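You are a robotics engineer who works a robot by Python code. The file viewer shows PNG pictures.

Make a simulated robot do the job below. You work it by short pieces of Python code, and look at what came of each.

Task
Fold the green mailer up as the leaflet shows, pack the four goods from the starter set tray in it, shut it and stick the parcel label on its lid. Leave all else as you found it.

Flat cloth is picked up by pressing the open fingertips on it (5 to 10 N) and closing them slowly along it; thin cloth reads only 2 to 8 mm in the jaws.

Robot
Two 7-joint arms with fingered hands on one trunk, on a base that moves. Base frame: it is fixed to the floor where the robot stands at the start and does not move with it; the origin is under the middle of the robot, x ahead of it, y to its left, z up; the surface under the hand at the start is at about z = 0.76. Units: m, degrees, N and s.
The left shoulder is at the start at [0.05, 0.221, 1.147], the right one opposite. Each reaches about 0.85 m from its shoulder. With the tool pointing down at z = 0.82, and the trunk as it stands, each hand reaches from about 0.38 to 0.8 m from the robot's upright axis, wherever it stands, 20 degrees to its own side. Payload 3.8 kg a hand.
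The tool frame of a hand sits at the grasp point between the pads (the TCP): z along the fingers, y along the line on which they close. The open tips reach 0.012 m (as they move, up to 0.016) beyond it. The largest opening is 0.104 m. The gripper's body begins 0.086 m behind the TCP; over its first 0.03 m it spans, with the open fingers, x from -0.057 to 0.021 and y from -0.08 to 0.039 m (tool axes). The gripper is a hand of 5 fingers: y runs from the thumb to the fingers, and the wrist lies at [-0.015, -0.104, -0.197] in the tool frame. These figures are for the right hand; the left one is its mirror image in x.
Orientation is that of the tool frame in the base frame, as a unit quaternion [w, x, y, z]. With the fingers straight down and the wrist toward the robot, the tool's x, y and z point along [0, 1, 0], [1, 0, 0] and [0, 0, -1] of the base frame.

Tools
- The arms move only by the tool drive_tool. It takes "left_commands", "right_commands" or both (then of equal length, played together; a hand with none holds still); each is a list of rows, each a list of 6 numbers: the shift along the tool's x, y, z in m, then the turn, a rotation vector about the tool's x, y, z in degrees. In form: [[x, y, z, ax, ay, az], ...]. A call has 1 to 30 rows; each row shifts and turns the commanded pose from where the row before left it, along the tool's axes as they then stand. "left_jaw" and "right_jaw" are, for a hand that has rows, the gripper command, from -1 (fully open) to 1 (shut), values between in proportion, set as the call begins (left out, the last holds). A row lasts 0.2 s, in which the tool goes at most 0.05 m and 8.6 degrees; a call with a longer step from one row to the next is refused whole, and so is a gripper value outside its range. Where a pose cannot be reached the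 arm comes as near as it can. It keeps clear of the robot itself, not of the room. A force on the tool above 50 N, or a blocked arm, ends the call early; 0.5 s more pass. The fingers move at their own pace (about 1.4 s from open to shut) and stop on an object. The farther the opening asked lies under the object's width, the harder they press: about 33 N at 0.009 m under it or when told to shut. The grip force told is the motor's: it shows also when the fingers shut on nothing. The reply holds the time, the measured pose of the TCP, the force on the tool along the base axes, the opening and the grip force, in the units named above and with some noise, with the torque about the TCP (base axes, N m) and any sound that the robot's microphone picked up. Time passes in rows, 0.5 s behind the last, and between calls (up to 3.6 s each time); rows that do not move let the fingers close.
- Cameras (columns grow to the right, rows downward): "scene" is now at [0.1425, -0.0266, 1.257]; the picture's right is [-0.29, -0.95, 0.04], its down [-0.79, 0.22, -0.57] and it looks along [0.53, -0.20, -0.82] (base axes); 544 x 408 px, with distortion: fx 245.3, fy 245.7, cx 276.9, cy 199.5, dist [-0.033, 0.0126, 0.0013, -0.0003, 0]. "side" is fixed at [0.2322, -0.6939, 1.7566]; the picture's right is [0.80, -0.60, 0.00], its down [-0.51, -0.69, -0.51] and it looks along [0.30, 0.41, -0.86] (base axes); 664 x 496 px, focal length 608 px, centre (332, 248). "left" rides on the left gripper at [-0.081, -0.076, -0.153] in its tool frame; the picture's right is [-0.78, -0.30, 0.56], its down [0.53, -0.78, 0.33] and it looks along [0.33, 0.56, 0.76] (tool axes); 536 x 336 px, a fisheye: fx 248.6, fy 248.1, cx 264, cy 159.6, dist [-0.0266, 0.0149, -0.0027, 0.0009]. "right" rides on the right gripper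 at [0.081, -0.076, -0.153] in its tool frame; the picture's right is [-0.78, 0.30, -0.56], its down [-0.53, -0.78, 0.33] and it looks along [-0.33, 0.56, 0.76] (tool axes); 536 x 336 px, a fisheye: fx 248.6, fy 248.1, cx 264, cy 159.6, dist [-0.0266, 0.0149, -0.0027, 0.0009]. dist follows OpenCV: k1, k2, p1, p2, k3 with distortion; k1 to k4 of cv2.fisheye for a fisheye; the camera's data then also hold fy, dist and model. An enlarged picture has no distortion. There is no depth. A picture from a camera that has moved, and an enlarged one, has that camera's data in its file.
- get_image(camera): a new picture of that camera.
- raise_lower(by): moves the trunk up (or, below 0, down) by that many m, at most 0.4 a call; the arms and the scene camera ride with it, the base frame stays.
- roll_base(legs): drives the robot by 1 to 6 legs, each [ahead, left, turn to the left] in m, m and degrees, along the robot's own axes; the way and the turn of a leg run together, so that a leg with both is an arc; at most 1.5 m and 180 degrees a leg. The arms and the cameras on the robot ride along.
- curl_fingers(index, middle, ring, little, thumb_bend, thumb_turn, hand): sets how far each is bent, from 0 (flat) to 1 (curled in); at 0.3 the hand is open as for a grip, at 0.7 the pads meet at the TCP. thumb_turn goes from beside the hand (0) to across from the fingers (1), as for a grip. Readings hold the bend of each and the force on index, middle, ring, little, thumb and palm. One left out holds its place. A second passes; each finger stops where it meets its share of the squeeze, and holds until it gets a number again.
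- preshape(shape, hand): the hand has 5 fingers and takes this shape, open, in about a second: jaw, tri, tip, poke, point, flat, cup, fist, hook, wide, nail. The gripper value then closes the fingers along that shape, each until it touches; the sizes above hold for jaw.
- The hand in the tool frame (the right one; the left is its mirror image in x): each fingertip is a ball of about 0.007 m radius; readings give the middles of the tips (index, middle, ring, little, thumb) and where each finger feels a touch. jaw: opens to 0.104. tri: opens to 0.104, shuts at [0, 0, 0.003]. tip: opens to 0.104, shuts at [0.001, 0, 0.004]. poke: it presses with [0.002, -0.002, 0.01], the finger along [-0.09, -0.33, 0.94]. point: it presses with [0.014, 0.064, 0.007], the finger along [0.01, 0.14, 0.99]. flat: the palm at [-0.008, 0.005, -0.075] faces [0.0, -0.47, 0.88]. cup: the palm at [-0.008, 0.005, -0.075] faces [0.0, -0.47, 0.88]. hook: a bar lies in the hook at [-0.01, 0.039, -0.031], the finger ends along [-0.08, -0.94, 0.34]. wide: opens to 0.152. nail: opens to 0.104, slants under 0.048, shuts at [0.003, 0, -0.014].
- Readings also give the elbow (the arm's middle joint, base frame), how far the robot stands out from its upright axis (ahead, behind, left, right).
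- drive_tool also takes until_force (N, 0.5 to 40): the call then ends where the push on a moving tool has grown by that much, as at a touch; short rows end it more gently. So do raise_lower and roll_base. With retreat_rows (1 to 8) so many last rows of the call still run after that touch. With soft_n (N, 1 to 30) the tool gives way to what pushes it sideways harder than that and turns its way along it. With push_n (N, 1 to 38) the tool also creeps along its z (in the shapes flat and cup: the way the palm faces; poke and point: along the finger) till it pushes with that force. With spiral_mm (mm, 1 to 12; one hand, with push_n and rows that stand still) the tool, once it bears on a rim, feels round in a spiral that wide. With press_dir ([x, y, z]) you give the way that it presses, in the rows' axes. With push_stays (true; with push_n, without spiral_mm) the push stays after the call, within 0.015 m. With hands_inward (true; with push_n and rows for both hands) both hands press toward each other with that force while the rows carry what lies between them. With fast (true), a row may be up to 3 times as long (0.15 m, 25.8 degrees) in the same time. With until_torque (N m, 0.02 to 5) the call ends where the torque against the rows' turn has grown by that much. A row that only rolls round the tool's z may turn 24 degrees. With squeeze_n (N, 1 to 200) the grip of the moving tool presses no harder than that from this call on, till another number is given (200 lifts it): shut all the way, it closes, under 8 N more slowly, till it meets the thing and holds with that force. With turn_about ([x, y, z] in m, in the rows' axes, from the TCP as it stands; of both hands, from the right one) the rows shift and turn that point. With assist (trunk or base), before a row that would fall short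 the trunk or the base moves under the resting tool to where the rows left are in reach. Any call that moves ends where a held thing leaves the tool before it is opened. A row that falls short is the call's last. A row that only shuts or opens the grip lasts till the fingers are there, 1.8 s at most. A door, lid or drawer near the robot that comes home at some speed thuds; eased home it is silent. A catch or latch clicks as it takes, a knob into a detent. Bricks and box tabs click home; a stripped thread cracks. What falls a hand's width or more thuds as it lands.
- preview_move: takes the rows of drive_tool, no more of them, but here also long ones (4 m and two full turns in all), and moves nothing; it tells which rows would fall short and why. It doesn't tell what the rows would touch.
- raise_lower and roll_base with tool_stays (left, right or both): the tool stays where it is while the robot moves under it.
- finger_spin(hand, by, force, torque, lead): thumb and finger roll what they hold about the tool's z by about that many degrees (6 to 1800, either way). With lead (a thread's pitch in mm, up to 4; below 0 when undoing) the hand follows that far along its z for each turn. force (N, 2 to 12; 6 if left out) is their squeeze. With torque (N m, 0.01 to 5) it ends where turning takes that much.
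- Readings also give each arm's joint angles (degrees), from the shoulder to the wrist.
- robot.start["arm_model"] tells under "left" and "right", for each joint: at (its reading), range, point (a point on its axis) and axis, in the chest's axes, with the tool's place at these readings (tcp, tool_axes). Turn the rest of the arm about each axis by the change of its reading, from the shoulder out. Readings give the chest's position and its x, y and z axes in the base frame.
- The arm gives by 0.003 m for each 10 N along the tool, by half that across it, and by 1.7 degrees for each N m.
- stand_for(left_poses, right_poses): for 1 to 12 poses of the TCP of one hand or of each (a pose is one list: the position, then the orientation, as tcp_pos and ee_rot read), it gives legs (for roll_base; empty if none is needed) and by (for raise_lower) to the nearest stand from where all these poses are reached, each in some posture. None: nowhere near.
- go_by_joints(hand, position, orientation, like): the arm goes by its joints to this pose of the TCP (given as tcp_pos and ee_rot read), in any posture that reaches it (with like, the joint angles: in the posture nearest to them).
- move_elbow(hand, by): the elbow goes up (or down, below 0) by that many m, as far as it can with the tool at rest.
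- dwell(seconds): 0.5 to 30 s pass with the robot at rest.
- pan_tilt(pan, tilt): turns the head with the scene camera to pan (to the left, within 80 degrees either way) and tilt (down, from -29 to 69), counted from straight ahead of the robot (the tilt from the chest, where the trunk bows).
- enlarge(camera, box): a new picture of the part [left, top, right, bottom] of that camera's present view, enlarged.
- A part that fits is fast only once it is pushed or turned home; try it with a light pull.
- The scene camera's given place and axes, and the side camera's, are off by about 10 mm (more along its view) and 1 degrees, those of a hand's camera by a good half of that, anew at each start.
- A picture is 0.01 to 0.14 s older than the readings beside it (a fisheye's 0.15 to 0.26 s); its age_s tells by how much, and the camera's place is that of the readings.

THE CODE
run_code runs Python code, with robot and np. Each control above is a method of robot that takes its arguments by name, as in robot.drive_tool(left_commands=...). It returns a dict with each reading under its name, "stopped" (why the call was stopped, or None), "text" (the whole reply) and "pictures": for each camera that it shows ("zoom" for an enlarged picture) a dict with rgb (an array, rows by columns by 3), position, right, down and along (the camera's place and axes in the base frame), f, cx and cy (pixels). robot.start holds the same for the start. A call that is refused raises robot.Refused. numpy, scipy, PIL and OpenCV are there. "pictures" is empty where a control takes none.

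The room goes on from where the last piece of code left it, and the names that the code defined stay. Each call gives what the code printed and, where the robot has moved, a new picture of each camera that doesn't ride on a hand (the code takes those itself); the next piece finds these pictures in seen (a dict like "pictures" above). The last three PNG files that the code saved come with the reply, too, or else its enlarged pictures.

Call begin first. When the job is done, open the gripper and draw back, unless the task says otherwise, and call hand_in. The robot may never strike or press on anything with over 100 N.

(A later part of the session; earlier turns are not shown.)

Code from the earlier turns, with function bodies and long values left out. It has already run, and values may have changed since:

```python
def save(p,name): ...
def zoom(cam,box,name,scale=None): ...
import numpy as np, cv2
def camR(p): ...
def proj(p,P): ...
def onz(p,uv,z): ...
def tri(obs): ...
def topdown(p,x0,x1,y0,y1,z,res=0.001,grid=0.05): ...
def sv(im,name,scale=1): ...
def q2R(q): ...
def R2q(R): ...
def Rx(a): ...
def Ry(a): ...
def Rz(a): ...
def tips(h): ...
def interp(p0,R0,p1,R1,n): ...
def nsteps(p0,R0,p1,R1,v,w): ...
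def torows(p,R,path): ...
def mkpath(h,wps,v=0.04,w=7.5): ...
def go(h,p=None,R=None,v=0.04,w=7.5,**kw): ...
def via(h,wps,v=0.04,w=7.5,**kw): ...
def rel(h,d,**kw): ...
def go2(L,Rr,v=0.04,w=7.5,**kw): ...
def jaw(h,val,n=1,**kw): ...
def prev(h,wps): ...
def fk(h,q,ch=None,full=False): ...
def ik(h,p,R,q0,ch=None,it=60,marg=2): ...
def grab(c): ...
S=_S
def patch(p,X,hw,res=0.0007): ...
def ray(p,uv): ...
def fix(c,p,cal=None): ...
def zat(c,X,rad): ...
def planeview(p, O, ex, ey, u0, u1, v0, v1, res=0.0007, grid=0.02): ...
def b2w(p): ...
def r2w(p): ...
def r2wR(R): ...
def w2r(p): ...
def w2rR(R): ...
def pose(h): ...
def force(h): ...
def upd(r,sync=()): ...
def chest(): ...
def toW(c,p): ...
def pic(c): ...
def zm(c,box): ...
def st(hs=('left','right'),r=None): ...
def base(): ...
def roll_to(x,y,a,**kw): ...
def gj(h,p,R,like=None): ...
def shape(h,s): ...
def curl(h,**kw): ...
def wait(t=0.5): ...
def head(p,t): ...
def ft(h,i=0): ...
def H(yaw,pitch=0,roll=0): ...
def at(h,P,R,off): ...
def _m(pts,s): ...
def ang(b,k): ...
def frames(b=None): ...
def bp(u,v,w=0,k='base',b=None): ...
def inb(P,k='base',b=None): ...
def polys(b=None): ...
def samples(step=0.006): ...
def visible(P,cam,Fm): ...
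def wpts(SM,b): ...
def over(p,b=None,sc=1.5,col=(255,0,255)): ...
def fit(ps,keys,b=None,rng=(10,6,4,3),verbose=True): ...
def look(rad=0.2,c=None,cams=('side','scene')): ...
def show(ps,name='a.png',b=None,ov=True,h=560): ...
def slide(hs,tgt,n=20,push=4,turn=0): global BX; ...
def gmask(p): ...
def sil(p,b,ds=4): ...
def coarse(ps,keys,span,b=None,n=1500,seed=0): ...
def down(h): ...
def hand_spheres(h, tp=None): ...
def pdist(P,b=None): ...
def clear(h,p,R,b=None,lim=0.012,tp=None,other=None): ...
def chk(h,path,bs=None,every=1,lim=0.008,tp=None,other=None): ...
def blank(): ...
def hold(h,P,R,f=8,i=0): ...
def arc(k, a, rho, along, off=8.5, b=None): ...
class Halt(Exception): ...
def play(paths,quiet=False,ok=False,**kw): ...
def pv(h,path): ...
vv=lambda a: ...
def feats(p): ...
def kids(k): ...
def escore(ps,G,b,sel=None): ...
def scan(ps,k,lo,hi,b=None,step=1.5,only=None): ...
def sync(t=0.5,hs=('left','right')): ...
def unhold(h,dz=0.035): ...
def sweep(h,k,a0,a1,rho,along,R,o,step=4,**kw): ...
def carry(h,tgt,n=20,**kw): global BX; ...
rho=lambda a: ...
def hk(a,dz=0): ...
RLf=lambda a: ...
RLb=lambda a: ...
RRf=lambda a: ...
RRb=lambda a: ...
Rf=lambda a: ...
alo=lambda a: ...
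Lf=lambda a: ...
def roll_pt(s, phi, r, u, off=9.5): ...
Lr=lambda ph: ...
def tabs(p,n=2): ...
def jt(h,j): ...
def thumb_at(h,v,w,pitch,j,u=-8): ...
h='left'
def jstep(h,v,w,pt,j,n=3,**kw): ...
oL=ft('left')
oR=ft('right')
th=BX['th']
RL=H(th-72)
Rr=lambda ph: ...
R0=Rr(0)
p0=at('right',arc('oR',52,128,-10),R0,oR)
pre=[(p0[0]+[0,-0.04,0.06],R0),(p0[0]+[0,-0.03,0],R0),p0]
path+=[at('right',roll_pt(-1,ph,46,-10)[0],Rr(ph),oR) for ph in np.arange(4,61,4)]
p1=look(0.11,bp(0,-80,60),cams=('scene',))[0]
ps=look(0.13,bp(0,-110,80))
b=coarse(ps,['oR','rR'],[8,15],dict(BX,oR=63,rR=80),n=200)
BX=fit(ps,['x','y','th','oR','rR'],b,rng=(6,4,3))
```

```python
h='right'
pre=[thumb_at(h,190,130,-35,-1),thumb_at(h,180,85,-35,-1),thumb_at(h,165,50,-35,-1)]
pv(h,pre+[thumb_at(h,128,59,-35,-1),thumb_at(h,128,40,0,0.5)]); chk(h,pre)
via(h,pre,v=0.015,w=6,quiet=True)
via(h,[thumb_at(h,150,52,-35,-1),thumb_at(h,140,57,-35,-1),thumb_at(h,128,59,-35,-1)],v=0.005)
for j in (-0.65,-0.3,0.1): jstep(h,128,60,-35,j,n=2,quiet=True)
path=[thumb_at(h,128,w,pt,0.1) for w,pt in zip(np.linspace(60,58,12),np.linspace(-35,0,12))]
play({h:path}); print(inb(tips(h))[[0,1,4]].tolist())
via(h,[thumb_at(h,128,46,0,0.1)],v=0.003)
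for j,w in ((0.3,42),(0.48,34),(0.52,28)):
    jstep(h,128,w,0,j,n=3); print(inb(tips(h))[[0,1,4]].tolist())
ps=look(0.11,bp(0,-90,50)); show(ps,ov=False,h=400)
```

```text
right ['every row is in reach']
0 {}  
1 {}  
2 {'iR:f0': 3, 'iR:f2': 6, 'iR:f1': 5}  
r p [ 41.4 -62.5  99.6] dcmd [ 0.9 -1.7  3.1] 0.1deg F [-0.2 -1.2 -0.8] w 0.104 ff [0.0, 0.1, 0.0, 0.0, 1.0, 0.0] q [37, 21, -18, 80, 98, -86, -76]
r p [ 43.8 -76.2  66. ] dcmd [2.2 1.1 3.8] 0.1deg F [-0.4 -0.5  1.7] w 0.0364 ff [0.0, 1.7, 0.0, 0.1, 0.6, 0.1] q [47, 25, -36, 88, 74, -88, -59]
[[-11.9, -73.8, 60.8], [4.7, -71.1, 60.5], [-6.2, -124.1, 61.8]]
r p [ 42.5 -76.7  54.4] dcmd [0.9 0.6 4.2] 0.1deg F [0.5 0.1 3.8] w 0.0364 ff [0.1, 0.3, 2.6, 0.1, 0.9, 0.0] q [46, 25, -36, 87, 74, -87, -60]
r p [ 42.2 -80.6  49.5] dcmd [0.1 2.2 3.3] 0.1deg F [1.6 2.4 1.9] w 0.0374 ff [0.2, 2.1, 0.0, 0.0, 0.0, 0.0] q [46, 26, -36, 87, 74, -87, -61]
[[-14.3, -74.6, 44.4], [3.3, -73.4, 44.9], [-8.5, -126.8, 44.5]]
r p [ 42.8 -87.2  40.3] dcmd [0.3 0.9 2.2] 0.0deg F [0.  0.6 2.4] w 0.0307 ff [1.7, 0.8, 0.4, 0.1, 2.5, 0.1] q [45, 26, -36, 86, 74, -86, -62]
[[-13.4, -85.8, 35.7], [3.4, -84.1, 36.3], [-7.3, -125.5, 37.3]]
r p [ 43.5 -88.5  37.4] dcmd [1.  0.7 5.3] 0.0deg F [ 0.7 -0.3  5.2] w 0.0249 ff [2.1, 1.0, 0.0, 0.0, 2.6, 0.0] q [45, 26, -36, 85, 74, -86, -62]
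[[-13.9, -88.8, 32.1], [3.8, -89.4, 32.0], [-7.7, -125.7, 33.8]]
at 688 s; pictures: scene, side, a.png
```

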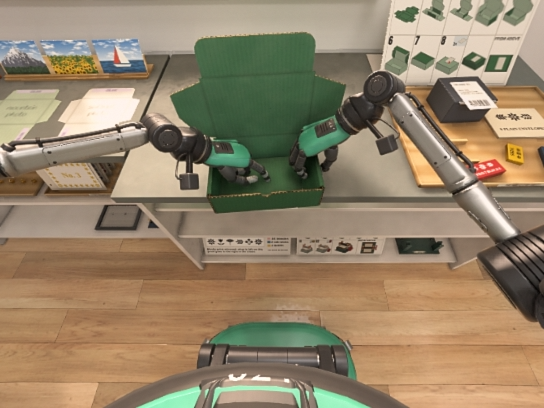

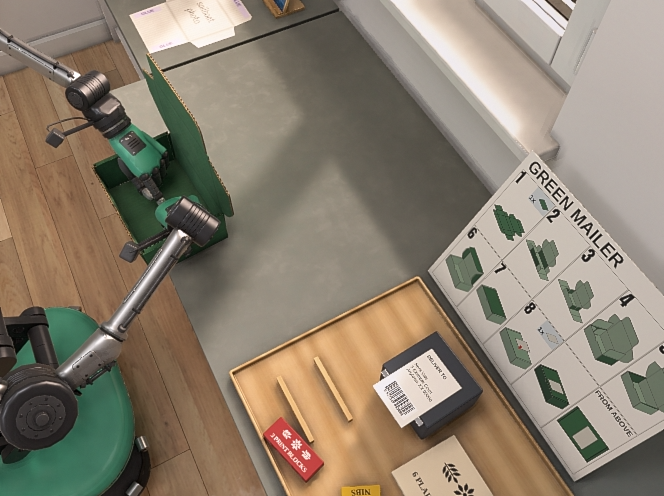

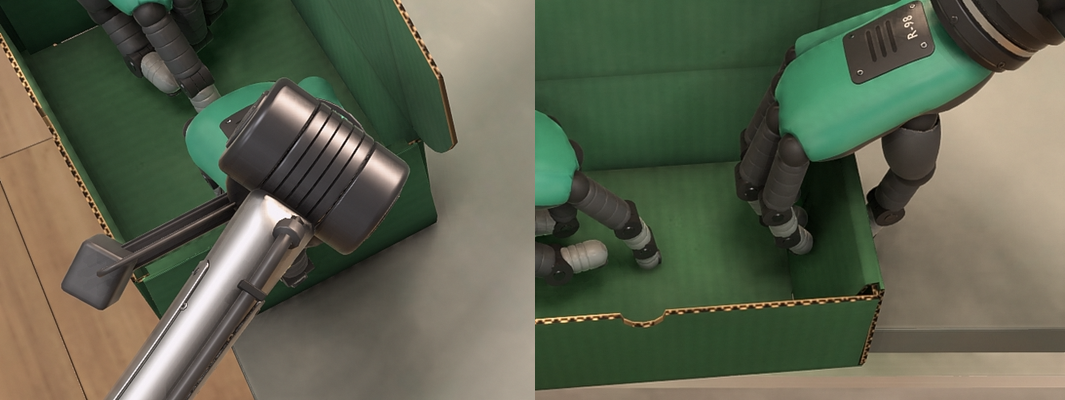

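```python
p1=bp(-8,-115,31)
r=play({h:interp(*S['cmd'][h],p1,S['cmd'][h][1],3)+[(p1,S['cmd'][h][1])]*7},right_jaw=1); print(inb(tips(h))[[0,1,4]].tolist(),r['right_gripper_force'])
r=wait(2); st(h); print(inb(tips(h))[[0,1,4]].tolist())
blank()
```

```text
r p [ 44.  -96.3  34.8] dcmd [ 0.4 -0.6  2.3] 0.3deg F [ 0.2 -2.4  0. ] w 0.0158 ff [13.7, 5.8, 0.6, 0.0, 22.2, 0.0] q [44, 27, -35, 85, 74, -86, -64]
[[-14.0, -103.7, 31.4], [2.4, -103.9, 31.7], [-8.3, -122.1, 32.8]] 32.8
r p [ 45.3 -95.8  34. ] dcmd [ 1.6 -0.1  1.5] 0.2deg F [ 2.3 -2.2  0.8] w 0.0111 ff [14.5, 6.4, 2.3, 1.6, 26.6, 0.0] q [44, 27, -35, 85, 74, -86, -64]
[[-14.8, -104.0, 28.6], [4.4, -103.8, 29.1], [-7.7, -122.4, 32.6]]
at 693 s; pictures: scene, side, a.png
```

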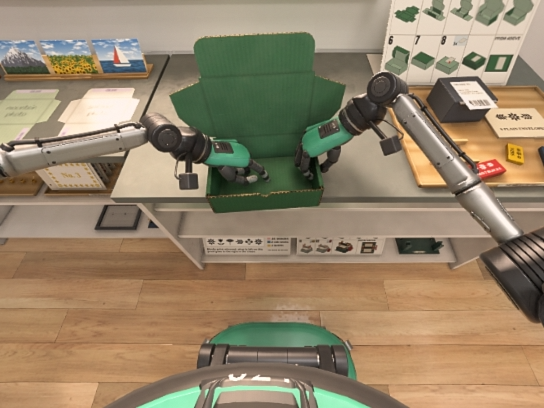

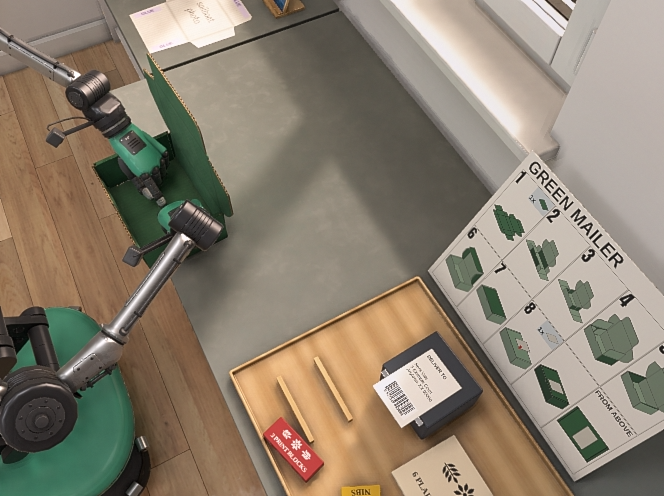

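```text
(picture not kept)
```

```python
r=jaw(h,0.45,n=3)
rel(h,[0,0,-0.012],v=0.004); print(inb(tips(h))[[0,1,4]].tolist())
r=jaw(h,1,n=8); wait(1.5); st(h); print(inb(tips(h))[[0,1,4]].tolist())
jaw(h,0.3,n=3); rel(h,[0,0,0.10],v=0.02); go(h,S['cmd'][h][0]+[-0.02,-0.10,0.04],H(70),quiet=True)
BX.update(oR=90.,rR=180.,eFR=90.,eBR=90.)
z1=zat('left',bp(0,-112,10),0.07); z2=zat('scene',bp(0,-100,30),0.08); show([z1,z2],ov=False,h=420)
```

```text
r p [ 44.3 -93.9  35.7] dcmd [0.7 1.8 3.2] 0.2deg F [0.  0.6 0. ] w 0.0261 ff [0.0, 0.0, 0.0, 0.0, 0.0, 0.0] q [44, 27, -35, 85, 74, -86, -63]
  !! ['heard: click, click']
r p [ 43.8 -94.5  24.8] dcmd [0.2 1.2 4.3] 0.2deg F [ 0.7 -0.1  0.4] w 0.026 ff [0.0, 0.0, 0.0, 0.0, 0.0, 0.1] q [44, 26, -36, 84, 74, -85, -65]
[[-14.2, -92.9, 19.1], [3.4, -92.1, 18.7], [-8.1, -135.6, 20.1]]
r p [ 43.5 -94.6  23.8] dcmd [-0.1  1.2  3.3] 0.5deg F [-0.9  1.6  0.4] w 0.0025 ff [16.2, 8.5, 6.1, 4.2, 32.4, 0.0] q [44, 26, -36, 84, 74, -85, -65]
r p [ 43.6 -94.6  23.8] dcmd [0.  1.1 3.3] 0.5deg F [0.1 3.9 0.6] w 0.0025 ff [16.0, 8.4, 6.3, 4.3, 32.3, 0.0] q [44, 26, -36, 84, 74, -85, -65]
[[-14.4, -104.9, 18.3], [5.1, -104.7, 18.5], [-7.7, -123.1, 19.2]]
r p [ 45.1 -94.2  22.4] dcmd [1.5 1.5 1.9] 0.2deg F [-0.1 -0.3  0.2] w 0.0364 ff [0.1, 0.1, 0.0, 0.0, 0.0, 0.0] q [44, 26, -36, 84, 74, -85, -65]
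r p [ 44.4 -94.9 124.5] dcmd [0.8 0.8 4. ] 0.2deg F [0.1 0.2 0.2] w 0.0364 ff [0.0, 0.0, 0.0, 0.0, 0.0, 0.0] q [51, 28, -32, 91, 78, -94, -55]
at 705 s; pictures: scene, side, a.png
```

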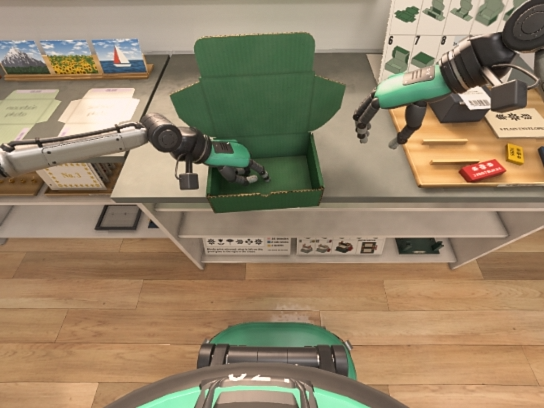

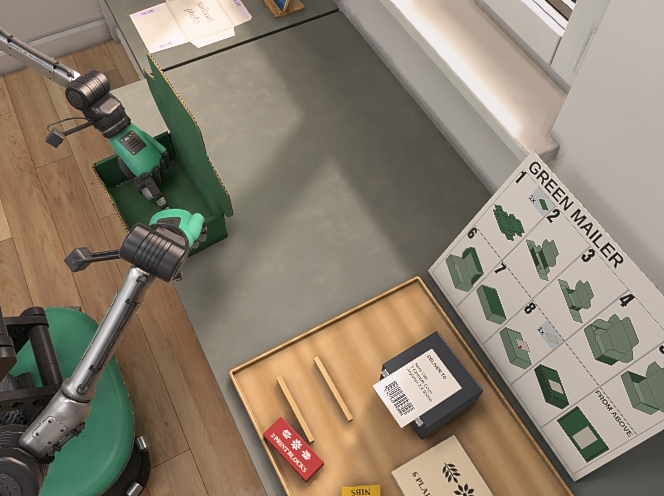

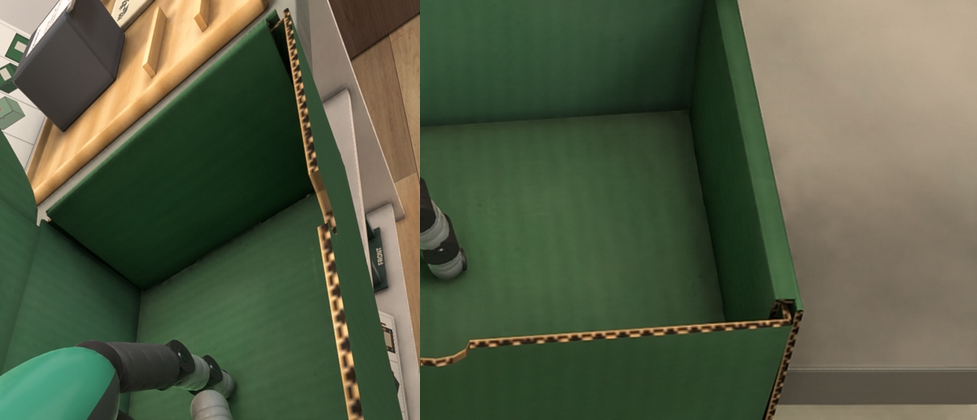

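```python
unhold('left',0.03); rel('left',[0,0,0.11],quiet=True); go('left',[0.0,0.30,0.2],H(-45),quiet=True)
sync(); ps=look(0.17,bp(0,0,60)); BX=fit(ps,['x','y','th','B','F','lid'],rng=(4,3))
h='right'; jaw(h,0.2,n=2,quiet=True)
R1=H(BX['th']+90)
go(h,bp(0,-115,130),R1,quiet=True); go(h,bp(0,-115,50),R1,v=0.02,quiet=True); jaw(h,1,n=5,squeeze_n=20); rel(h,[0,0,0.002],quiet=True)
carry(h,dict(x=0.105,y=-0.02,th=0),n=12)
rel(h,[0,0,-0.002],quiet=True); jaw(h,0.2,n=3,quiet=True); rel(h,[0,0,0.09],v=0.02,quiet=True); go(h,[0.03,-0.33,0.22],H(30),quiet=True); sync()
ps=look(0.19,bp(10,0,80)); BX=coarse(ps,['x','y','th'],[0.004,0.004,2],n=150); BX=fit(ps,['x','y','th','B','F','lid','T','dL','dR'],rng=(6,4,3)); show(ps,h=400)
```

```text
fit {'x': 0.0413, 'y': 0.0221, 'th': 4.8, 'B': 86.4, 'F': 87.9, 'lid': 2.3} med 0.49
r p [ 51.4 -93.3  52.7] dcmd [ 0.5 -0.8  1.2] 0.5deg F [-0.9 -0.8 -0.6] w 0.0034 ff [10.7, 5.2, 1.3, 0.5, 18.1, 0.1] q [47, 26, -35, 84, 75, -88, -62]
r p [ 103.5 -134.8   55.3] dcmd [-1.5  0.2  1.8] 0.5deg F [-1.   0.3 -0.6] w 0.0024 ff [10.4, 5.6, 1.5, 0.9, 18.1, 0.0] q [53, 25, -33, 70, 75, -87, -68]
fit {'x': 0.1202, 'y': -0.0218, 'th': -7.1, 'B': 86.7, 'F': 87.5, 'lid': 1.8, 'T': 3.8, 'dL': 0.9, 'dR': 0.0} med 0.60
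at 726 s; pictures: scene, side, a.png
```

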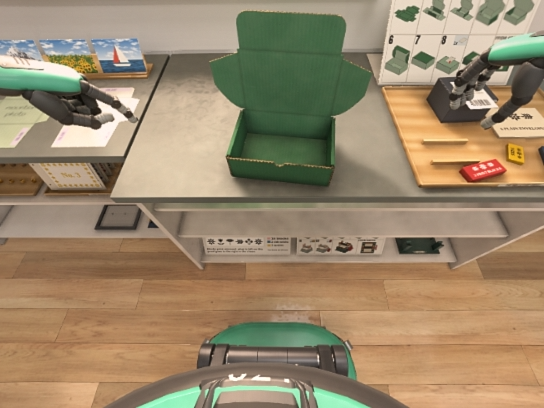

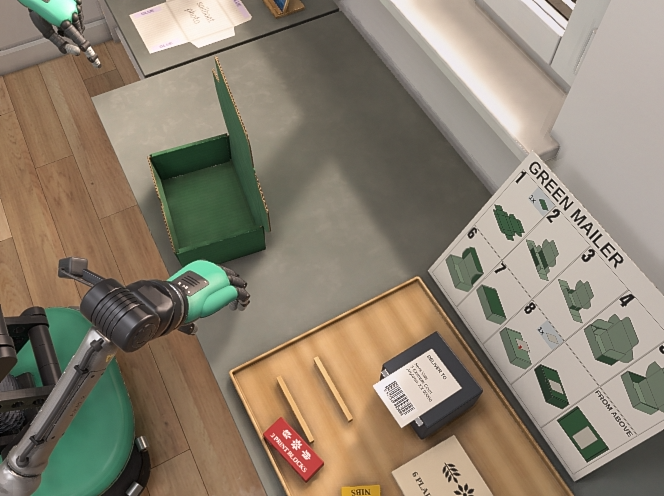

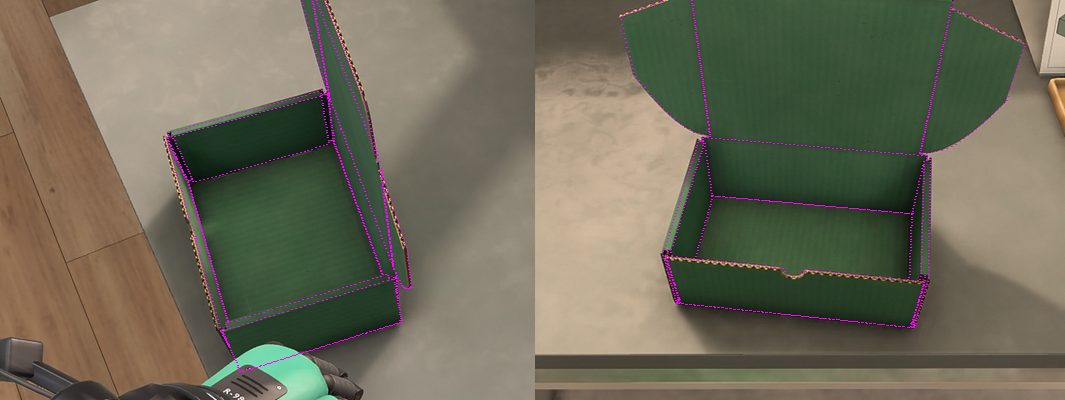

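```python
go('left',[-0.06,0.34,0.22],H(-30),quiet=True); go('right',[0.0,-0.45,0.25],H(20),quiet=True)
roll_to(-0.42,-0.42,0.0); head(-15,52)
go('right',[0.02,-0.90,0.25],H(10),quiet=True); wait(0.5)
pc=pic('scene'); T1=zat('scene',[0.17,-0.60,0.01],0.2)
sv(T1,'a.png',2)
sv(zat('scene',[0.02,-0.58,0.01],0.07),'b.png',1)
```

```text
base [-0.4231 -0.4251  0.    ] None
at 734 s; pictures: scene, side, a.png, b.png
```

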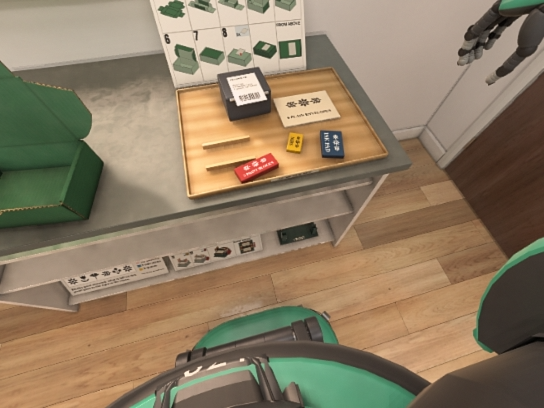

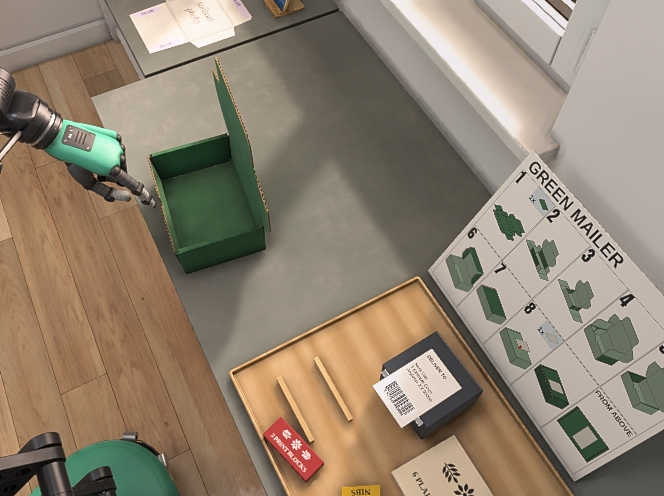

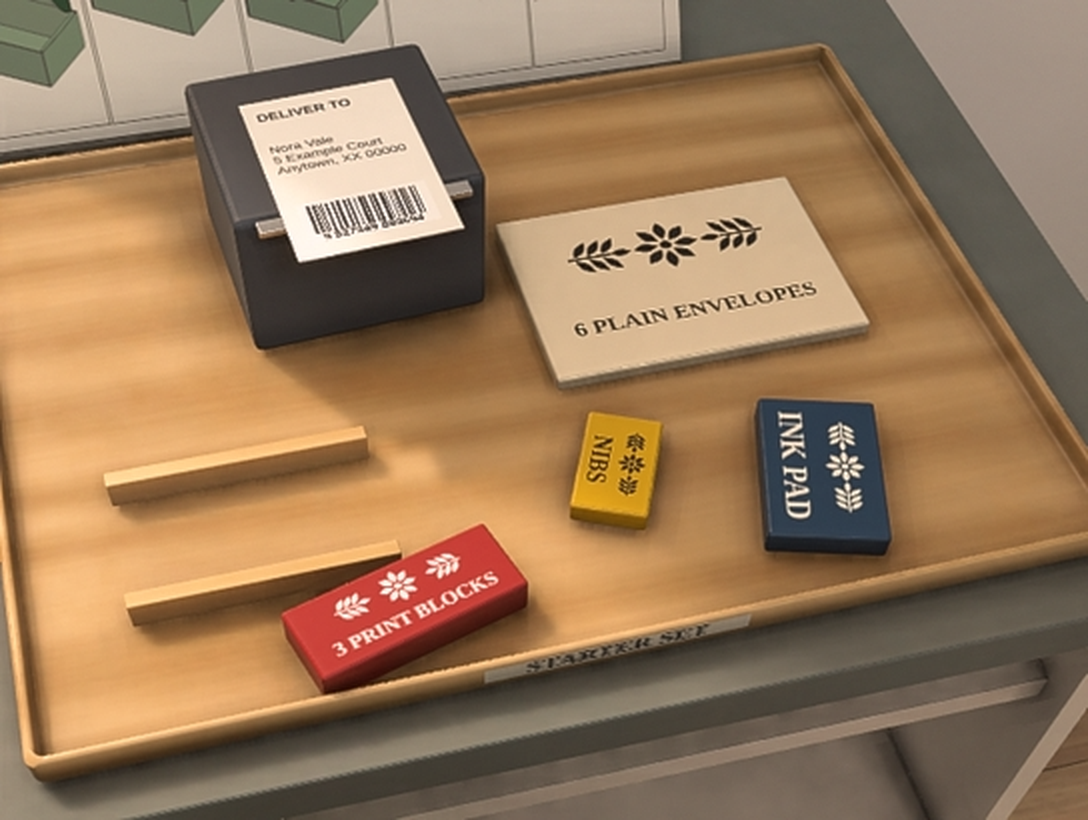

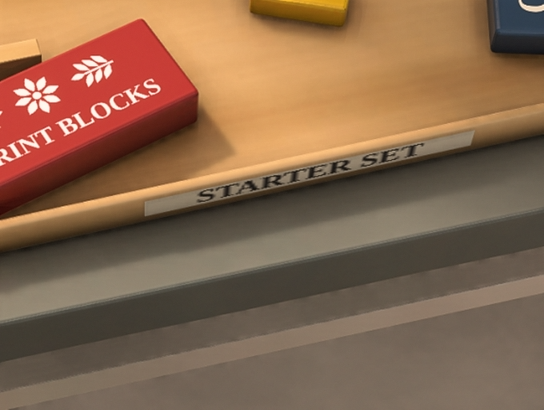

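```python
go('right',[0.08,-0.85,0.16],H(-5),quiet=True); wait(0.7)
Hc=pic('right'); T2=zat('right',[0.17,-0.66,0.01],0.17)
sv(T2,'a.png',2); print(T2['rgb'].shape,T2['position'],T1['position'],T1['rgb'].shape)
```

```text
(536, 536, 3) [ 0.0171 -0.7623  0.3153] [-0.2812 -0.4577  0.4875] (410, 544, 3)
at 736 s; pictures: scene, side, a.png
```

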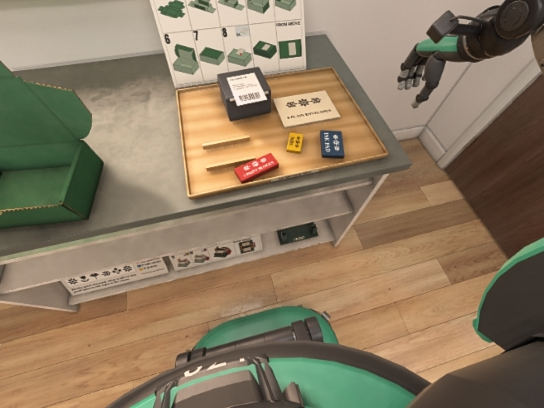

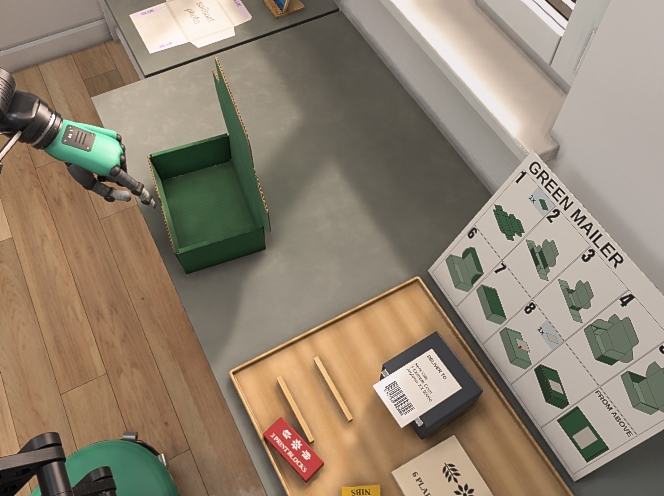

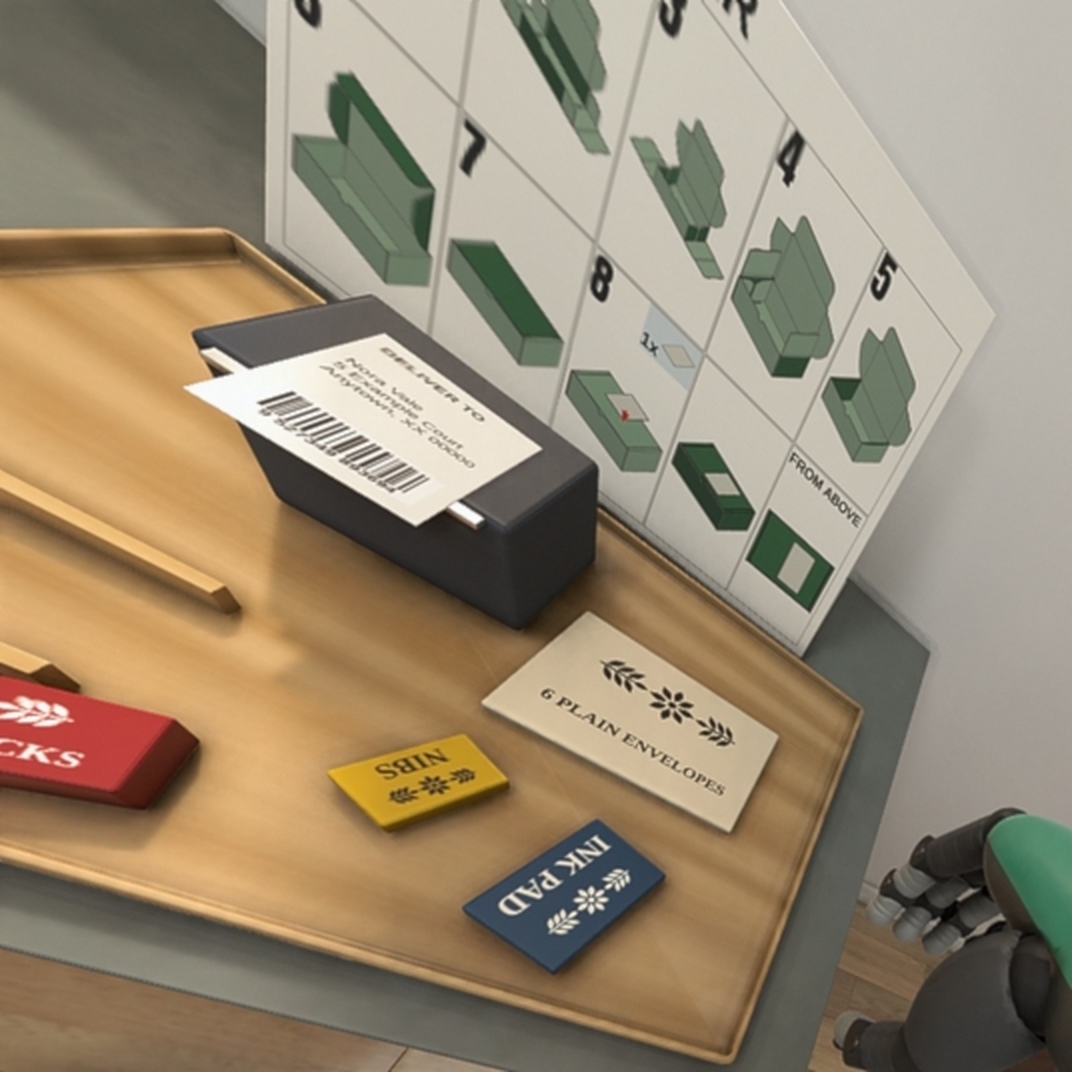

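```python
def t2(a,b): 
    X,e=tri([(T1,(np.array(a)+0.5)/2-0.5),(T2,(np.array(b)+0.5)/2-0.5)]); return X,e.max()
G={'env':[((497,224),(588,612)),((786,178),(779,736)),((869,324),(730,828)),((560,383),(483,703))],
'nib':[((590,411),(465,735)),((663,421),(509,782)),((645,518),(388,828)),((571,507),(329,773))],
'ink':[((757,399),(598,821)),((874,402),(665,875)),((890,542),(553,970)),((765,537),(463,906))],
'red':[((484,524),(175,718)),((528,582),(112,798))],
'lab':[((239,105),(385,333)),((392,78),(541,449)),((465,227),(415,525)),((299,262),(184,388))],
'disp':[((412,45),(598,467)),((485,176),(505,530)),((187,86),(368,296)),((232,222),(194,333)),((484,299),(522,627))],
'rail':[((363,428),(222,587))],
'tray':[((823,47),(862,708))]}
O={}
for k,v in G.items():
    R_=[t2(a,b) for a,b in v]; O[k]=np.array([r[0] for r in R_]); print(k,np.round(O[k]*1000,1).tolist(),np.round([r[1]*1000 for r in R_],1))
    if len(v)==4: print('  sides',np.round(np.linalg.norm(O[k]-np.roll(O[k],-1,0),axis=1)*1000,1),'c',O[k].mean(0))
z=O['red'][:,2].mean(); red=onz(T1,np.array([(484,524),(528,582),(322,673),(281,611)])/2,z); print(red*1000,np.linalg.norm(red-np.roll(red,-1,0),axis=1)); O['red']=red
print('rail',onz(T1,np.array([(125,594),(397,541),(105,475),(363,428)])/2,O['rail'][0,2])*1000)
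print('rim',onz(T1,np.array([(38,765),(485,665),(1080,537)])/2,O['tray'][0,2])*1000)
```

```text
env [[306.8, -610.1, 11.8], [312.2, -774.7, 10.5], [196.7, -776.7, 10.2], [190.5, -612.5, 10.3]] [0.1 0.7 2.1 1.2]
  sides [164.7 115.5 164.4 116.4] c [ 0.2515 -0.6935  0.0107]
nib [[163.8, -620.4, 14.6], [148.9, -652.4, 15.3], [96.8, -627.9, 11.5], [110.1, -595.8, 13.4]] [0.2 0.1 0.  0.7]
  sides [35.3 57.7 34.8 59.1] c [ 0.1299 -0.6241  0.0137]
ink [[152.3, -701.5, 14.9], [135.5, -753.7, 18.8], [56.3, -730.1, 15.3], [72.5, -676.8, 13.8]] [0.6 0.4 1.  0.4]
  sides [54.9 82.7 55.8 83.6] c [ 0.1041 -0.7155  0.0157]
red [[102.4, -552.7, 22.3], [64.2, -564.2, 22.7]] [1.1 0.9]
lab [[332.1, -487.7, 80.5], [336.9, -563.6, 80.8], [222.7, -573.2, 81.5], [217.4, -496.8, 80.3]] [0.4 0.2 0.6 0.7]
  sides [ 76.  114.6  76.7 115.1] c [ 0.2773 -0.5303  0.0808]
disp [[369.6, -580.5, 75.0], [258.0, -591.1, 79.6], [353.2, -465.5, 78.7], [252.0, -472.2, 77.4], [261.7, -591.3, 6.3]] [0.1 0.9 0.4 0.4 2. ]
rail [[174.0, -512.3, 18.2]] [0.4]
tray [[420.6, -837.4, 11.2]] [1.1]
[[ 100.6416 -553.1843   22.5047]
 [  64.9781 -564.0952   22.5047]
 [  38.7476 -469.2936   22.5047]
 [  73.9025 -458.0986   22.5047]] [0.0373 0.0984 0.0369 0.0988]
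rail [[ 101.3379 -394.6718   18.2042]
 [ 103.4444 -514.2108   18.2042]
 [ 170.7677 -393.3032   18.2042]
 [ 173.0548 -512.6139   18.2042]]
rim [[  28.7458 -350.3685   11.2237]
 [  34.6303 -537.6471   11.2237]
 [  40.7751 -820.0729   11.2237]]
at 736 s; pictures: none, as the robot has not moved
```

```python
go('right',[0.02,-0.72,0.22],H(5),quiet=True); go('left',[-0.12,0.10,0.22],H(-10),quiet=True)
roll_to(-0.38,-0.20,0.0); head(-25,50)
h='right'; shape(h,'wide'); WT={}
for j in (-1,-0.8,-0.7,-0.6,-0.5,-0.4):
    jaw(h,j,n=3,quiet=True); WT[j]=np.array(S['r']['right_fingertips']); print(j,S['r']['right_width'],np.round(WT[j]*1000,1).tolist())
jaw(h,-0.8,n=3,quiet=True); sync()
c=O['env'].mean(0); ye=2.0
go(h,[c[0],c[1],0.07],H(ye)); wait(0.5)
Z1=zat('right',c,0.09); Z2=zat('scene',c,0.1); 
sv(np.hstack([topdown(Z,c[0]-0.1,c[0]+0.1,c[1]-0.12,c[1]+0.12,0.0105,res=0.0004,grid=0.02) for Z in (Z1,Z2)]),'a.png')
```

```text
base [-0.3782 -0.1959  0.1   ] None
-1 0.152 [[6.0, 81.8, -15.3], [-11.4, 83.0, -13.2], [-26.9, 82.5, -16.6], [-46.4, 76.8, -37.8], [-0.5, -82.8, -14.4]]
-0.8 0.1366 [[6.3, 75.0, -8.4], [-11.3, 76.5, -6.9], [-26.8, 75.9, -9.9], [-43.3, 71.3, -30.6], [-0.4, -75.4, -8.6]]
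-0.7 0.129 [[6.3, 70.6, -4.7], [-10.7, 71.5, -4.4], [-26.4, 72.0, -7.0], [-43.7, 69.3, -27.5], [-0.3, -71.4, -5.7]]
-0.6 0.1217 [[6.0, 66.5, -1.6], [-11.1, 68.6, -0.9], [-27.6, 68.3, -4.5], [-43.5, 63.3, -23.3], [0.5, -68.5, -3.5]]
-0.5 0.1129 [[6.2, 63.2, 0.2], [-11.2, 64.3, 0.6], [-27.9, 63.7, -2.0], [-42.8, 61.8, -23.1], [-0.4, -63.9, -1.0]]
-0.4 0.1033 [[5.7, 57.5, 2.9], [-11.0, 59.8, 3.2], [-27.5, 61.0, 0.1], [-43.5, 55.9, -19.4], [0.4, -61.8, 0.5]]
r p [ 250.6 -691.1   69.7] dcmd [-0.9  2.4 -0.3] 0.3deg F [-0.8 -0.7 -0.1] w 0.1388 ff [0.1, 0.0, 0.0, 0.0, 0.1, 0.0] q [48, 44, -12, 58, 52, -63, -17]
at 757 s; pictures: scene, side, a.png
```

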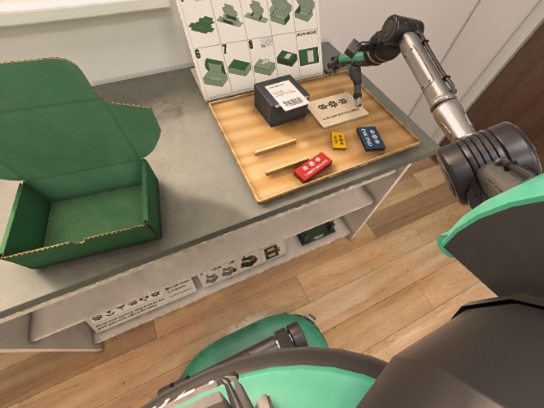

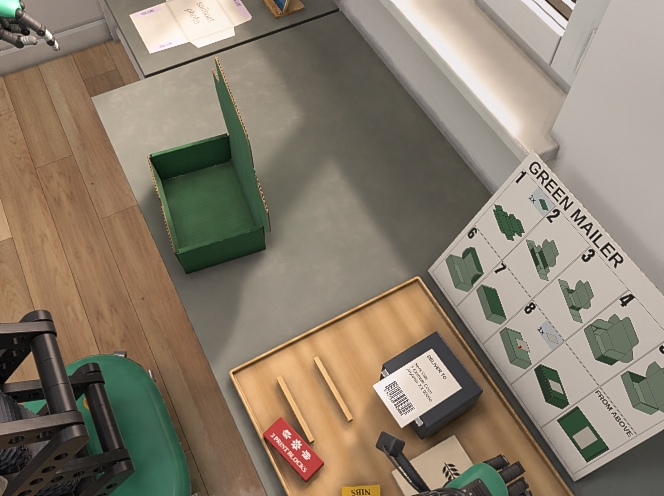

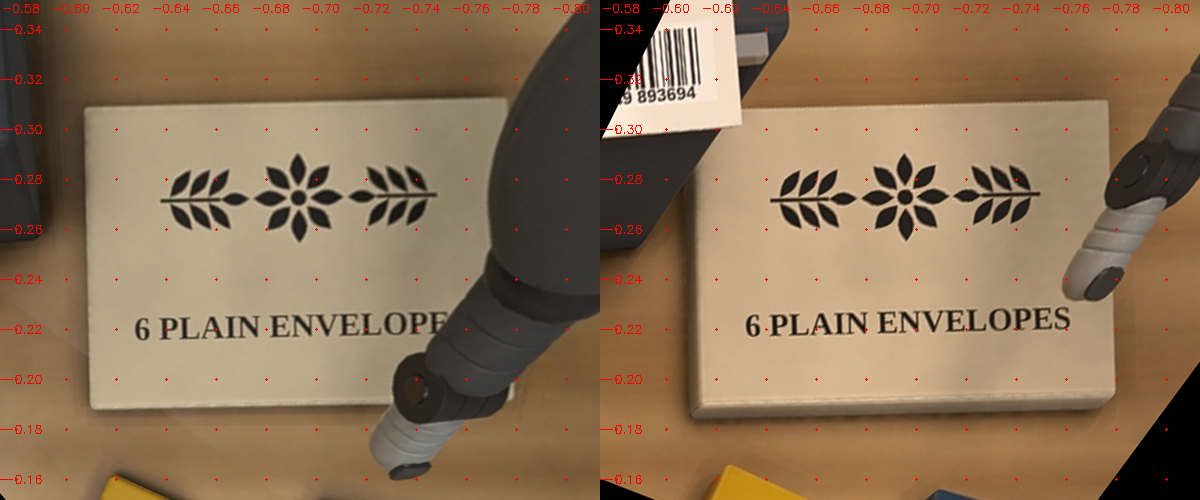

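```python
c=np.array([0.2505,-0.6935]); ye=1.3; RE=H(ye,-0.8)
jaw(h,-0.72,n=2,quiet=True)
go(h,[c[0],c[1]-0.001,0.022],RE,v=0.015); wait(0.5); print(np.round(tips(h)*1000,1))
r=go(h,[c[0],c[1]-0.001,0.0],RE,v=0.002,until_force=2); wait(0.5); st(h); print(np.round(tips(h)*1000,1))
Z1=zat('right',[*c,0.01],0.085); Z2=zat('scene',[*c,0.02],0.09); show([Z1,Z2],ov=False,h=420)
```

```text
r p [ 251.4 -693.6   23.3] dcmd [0.9 0.9 1.3] 0.4deg F [ 0.1 -0.6 -0.2] w 0.1304 ff [0.0, 0.0, 0.0, 0.0, 0.1, 0.0] q [46, 41, -11, 54, 52, -56, -21]
[[ 322.8 -685.1   30. ]
 [ 324.6 -702.3   28.9]
 [ 325.4 -719.9   32.5]
 [ 320.8 -736.1   53.3]
 [ 177.7 -695.5   28.4]]
r p [ 251.3 -693.2    6.7] dcmd [0.8 1.3 6.7] 0.3deg F [ 0.2 -0.2  0.4] w 0.1305 ff [0.1, 0.3, 0.0, 0.1, 0.7, 0.0] q [46, 40, -12, 51, 52, -55, -22]
  !! ["stopped in row 9 (right hand): the force on the tool changed by as much as was asked; the commanded pose now lies on the row's line, as far along as the tool got"]
r p [ 251.3 -693.2    6.7] dcmd [0. 0. 0.] 0.0deg F [-0.3  0.1  1.2] w 0.1305 ff [0.0, 0.3, 0.0, 0.0, 0.6, 0.1] q [46, 40, -12, 51, 52, -55, -22]
[[ 322.9 -684.7   13.4]
 [ 324.8 -701.9   12.3]
 [ 325.5 -719.5   15.9]
 [ 320.9 -735.7   36.7]
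 [ 178.6 -694.2   11.5]]
at 763 s; pictures: scene, side, a.png
```

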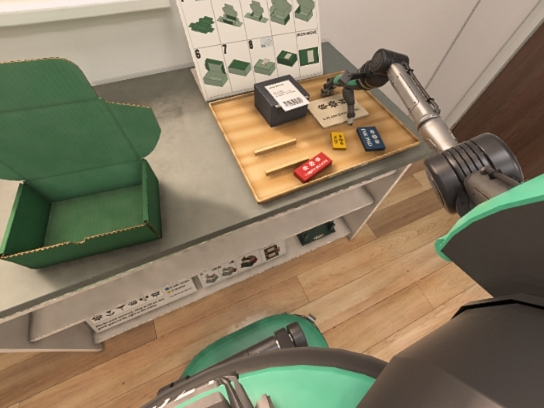

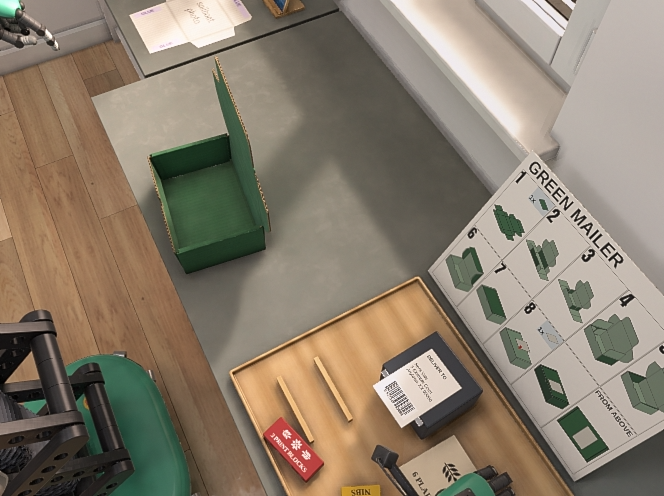

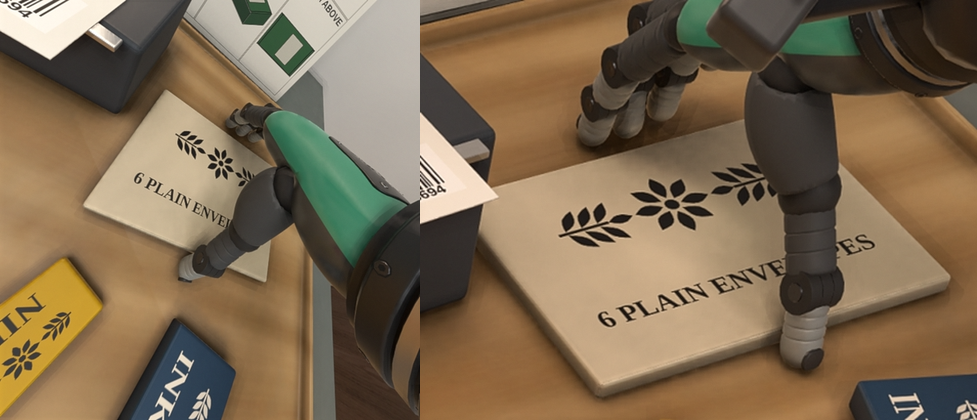

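```python
rel(h,[0,0,0.003],quiet=True)
r=jaw(h,1,n=8,squeeze_n=9); print(np.round(tips(h)*1000,1),r['right_gripper_force'])
rel(h,[0,0,0.03],v=0.005); print(np.round(tips(h)*1000,1))
Z2=zat('scene',[*c,0.04],0.09); show([zat('right',[*c,0.04],0.085),Z2],ov=False,h=400)
```

```text
r p [ 251.4 -693.1   14.9] dcmd [0.1 0.  5.2] 0.4deg F [-1.5 -0.6  6.2] w 0.1129 ff [4.0, 4.8, 1.2, 0.0, 10.6, 0.1] q [46, 41, -11, 52, 52, -55, -22]
[[ 313.9 -685.7   15.9]
 [ 314.9 -702.8   13.9]
 [ 313.6 -719.6   17.2]
 [ 310.8 -735.2   36.7]
 [ 187.4 -693.5   14.9]] 9.0
r p [ 250.9 -692.7   26.7] dcmd [ -0.4   0.4 -13. ] 0.1deg F [-0.5  0.8  0.2] w 0.0926 ff [0.0, 0.1, 0.0, 0.0, 0.5, 0.0] q [46, 42, -11, 55, 52, -57, -20]
  !! ['stopped in row 5 (right hand): the held thing left the tool; the commanded pose is now the measured one']
Traceback (most recent call last):
  File "code86", line 4, in <module>
    rel(h,[0,0,0.03],v=0.005); print(np.round(tips(h)*1000,1))
    ~~~^^^^^^^^^^^^^^^^^^^^^^
Halt: stopped
at 768 s; pictures: scene, side
```

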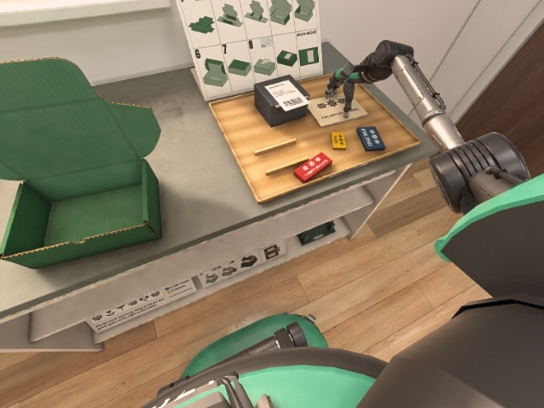

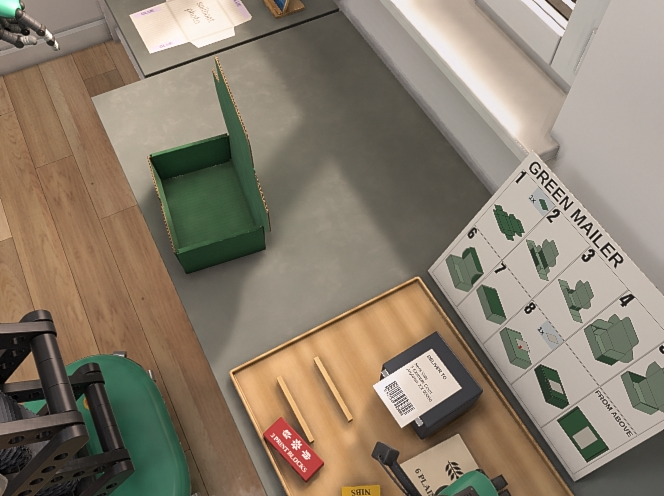

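```python
jaw(h,-0.72,n=3,quiet=True); go(h,[c[0],c[1],0.05],RE,quiet=True); sync(0.5,(h,))
Z1=zat('right',[*c,0.01],0.09)
sv(topdown(Z1,c[0]-0.1,c[0]+0.1,c[1]-0.12,c[1]+0.12,0.012,res=0.0005,grid=0.02),'a.png')
jaw(h,-0.66,n=2,quiet=True)
go(h,[c[0]-0.001,c[1]-0.001,0.012],RE,v=0.008)
play({h:[S['cmd'][h]]*6},push_n=7); print(np.round(tips(h)*1000,1))
r=play({h:[S['cmd'][h]]*8},push_n=9,right_jaw=1,squeeze_n=6); print(np.round(tips(h)*1000,1),r['right_gripper_force'],r.get('right_touch'))
```

```text
r p [ 247.8 -692.8   10.7] dcmd [-1.7  1.7 -1.3] 0.4deg F [-0.  -0.6  0.5] w 0.1258 ff [0.1, 0.0, 0.0, 0.0, 0.2, 0.0] q [44, 41, -11, 54, 52, -55, -20]
r p [ 249.  -691.6    8.3] dcmd [0. 0. 0.] 0.0deg F [-2.1  0.3  6.9] w 0.1279 ff [0.0, 4.2, 0.1, 0.0, 2.4, 0.0] q [44, 41, -11, 53, 52, -55, -21]
[[ 317.3 -684.4   14. ]
 [ 318.9 -701.    13.1]
 [ 320.1 -717.8   16.1]
 [ 318.1 -733.7   36.9]
 [ 179.2 -692.1   11.2]]
r p [ 250.5 -692.2   12.1] dcmd [0. 0. 0.] 0.0deg F [ 0.3 -0.  10.2] w 0.1136 ff [5.3, 5.3, 0.2, 0.0, 7.8, 0.0] q [44, 41, -11, 54, 52, -54, -20]
[[ 311.  -684.8   12.4]
 [ 318.2 -702.4   13.3]
 [ 311.5 -718.3   14.7]
 [ 309.7 -734.3   35.3]
 [ 182.1 -693.7   12.7]] 5.9 [[0.006, 0.0562, 0.0013], [-0.0084, 0.0718, 0.0072], None, None, [-0.0006, -0.0642, -0.0022]]
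at 779 s; pictures: scene, side, a.png
```

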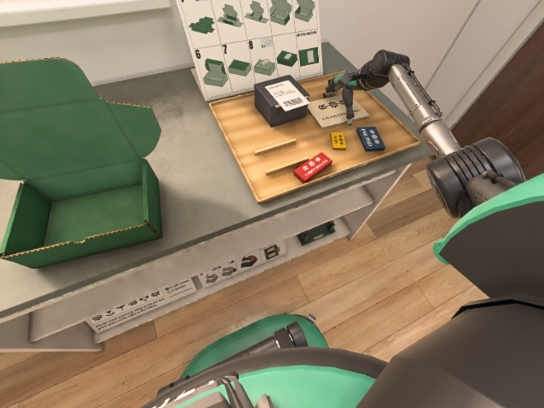

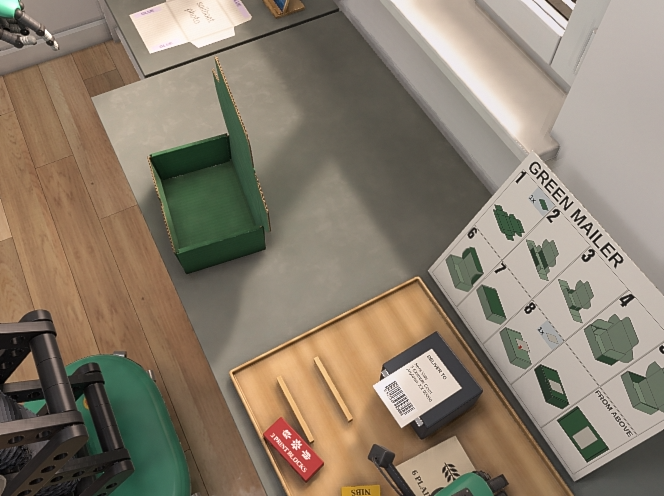

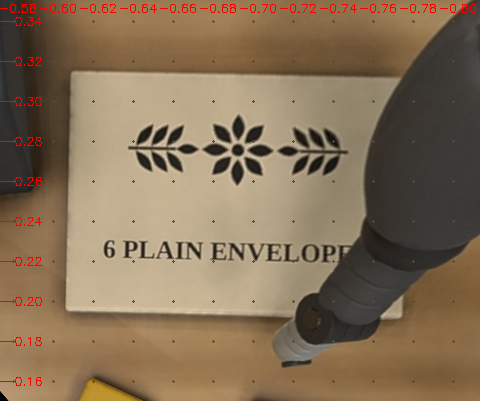

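```python
p,R=S['cmd'][h]
for dz in (0.004,0.004,0.004,0.012):
    r=robot.drive_tool(right_commands=torows(p,R,interp(p,R,p+[0,0,dz],R,4))); upd(r,sync=(h,)); st(h); print(np.round(tips(h)*1000,1)[[0,1,2,4]].tolist())
    if r['stopped']: break
show([zat('right',[*c,0.03],0.085),zat('scene',[*c,0.03],0.09)],ov=False,h=400)
```

```text
r p [ 248.9 -691.4   12.9] dcmd [0. 0. 0.] 0.0deg F [ 0.1 -0.6  5.4] w 0.1126 ff [6.0, 5.5, 1.0, 0.0, 7.8, 0.0] q [44, 41, -11, 54, 52, -55, -20]
[[311.4, -685.0, 13.3], [312.1, -701.2, 12.5], [311.2, -717.5, 15.4], [183.2, -691.9, 12.5]]
r p [ 248.1 -692.1   15.1] dcmd [0. 0. 0.] 0.0deg F [-0.2 -0.7  2. ] w 0.1119 ff [6.8, 2.0, 1.1, 0.0, 8.8, 0.0] q [44, 41, -11, 55, 51, -56, -20]
[[310.6, -684.4, 14.7], [311.2, -701.9, 15.0], [309.6, -718.0, 18.5], [181.7, -693.0, 16.4]]
r p [ 248.8 -691.7   15.6] dcmd [0. 0. 0.] 0.0deg F [-0.6  0.6 -0.4] w 0.1117 ff [6.3, 0.7, 1.0, 0.1, 8.5, 0.0] q [44, 41, -11, 55, 51, -56, -20]
[[310.0, -684.6, 15.0], [310.1, -701.1, 13.4], [309.7, -717.4, 17.2], [182.5, -692.6, 17.2]]
r p [ 248.4 -690.    27.7] dcmd [0. 0. 0.] 0.0deg F [ 0.3  0.1 -0.3] w 0.099 ff [0.0, 0.1, 0.0, 0.1, 0.0, 0.1] q [45, 42, -11, 56, 51, -58, -19]
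  !! ['stopped in row 4 (right hand): the held thing left the tool; the commanded pose is now the measured one']
[[296.8, -683.1, 24.7], [303.6, -700.2, 25.5], [302.7, -715.7, 28.8], [187.2, -690.6, 25.6]]
at 784 s; pictures: scene, side, a.png
```

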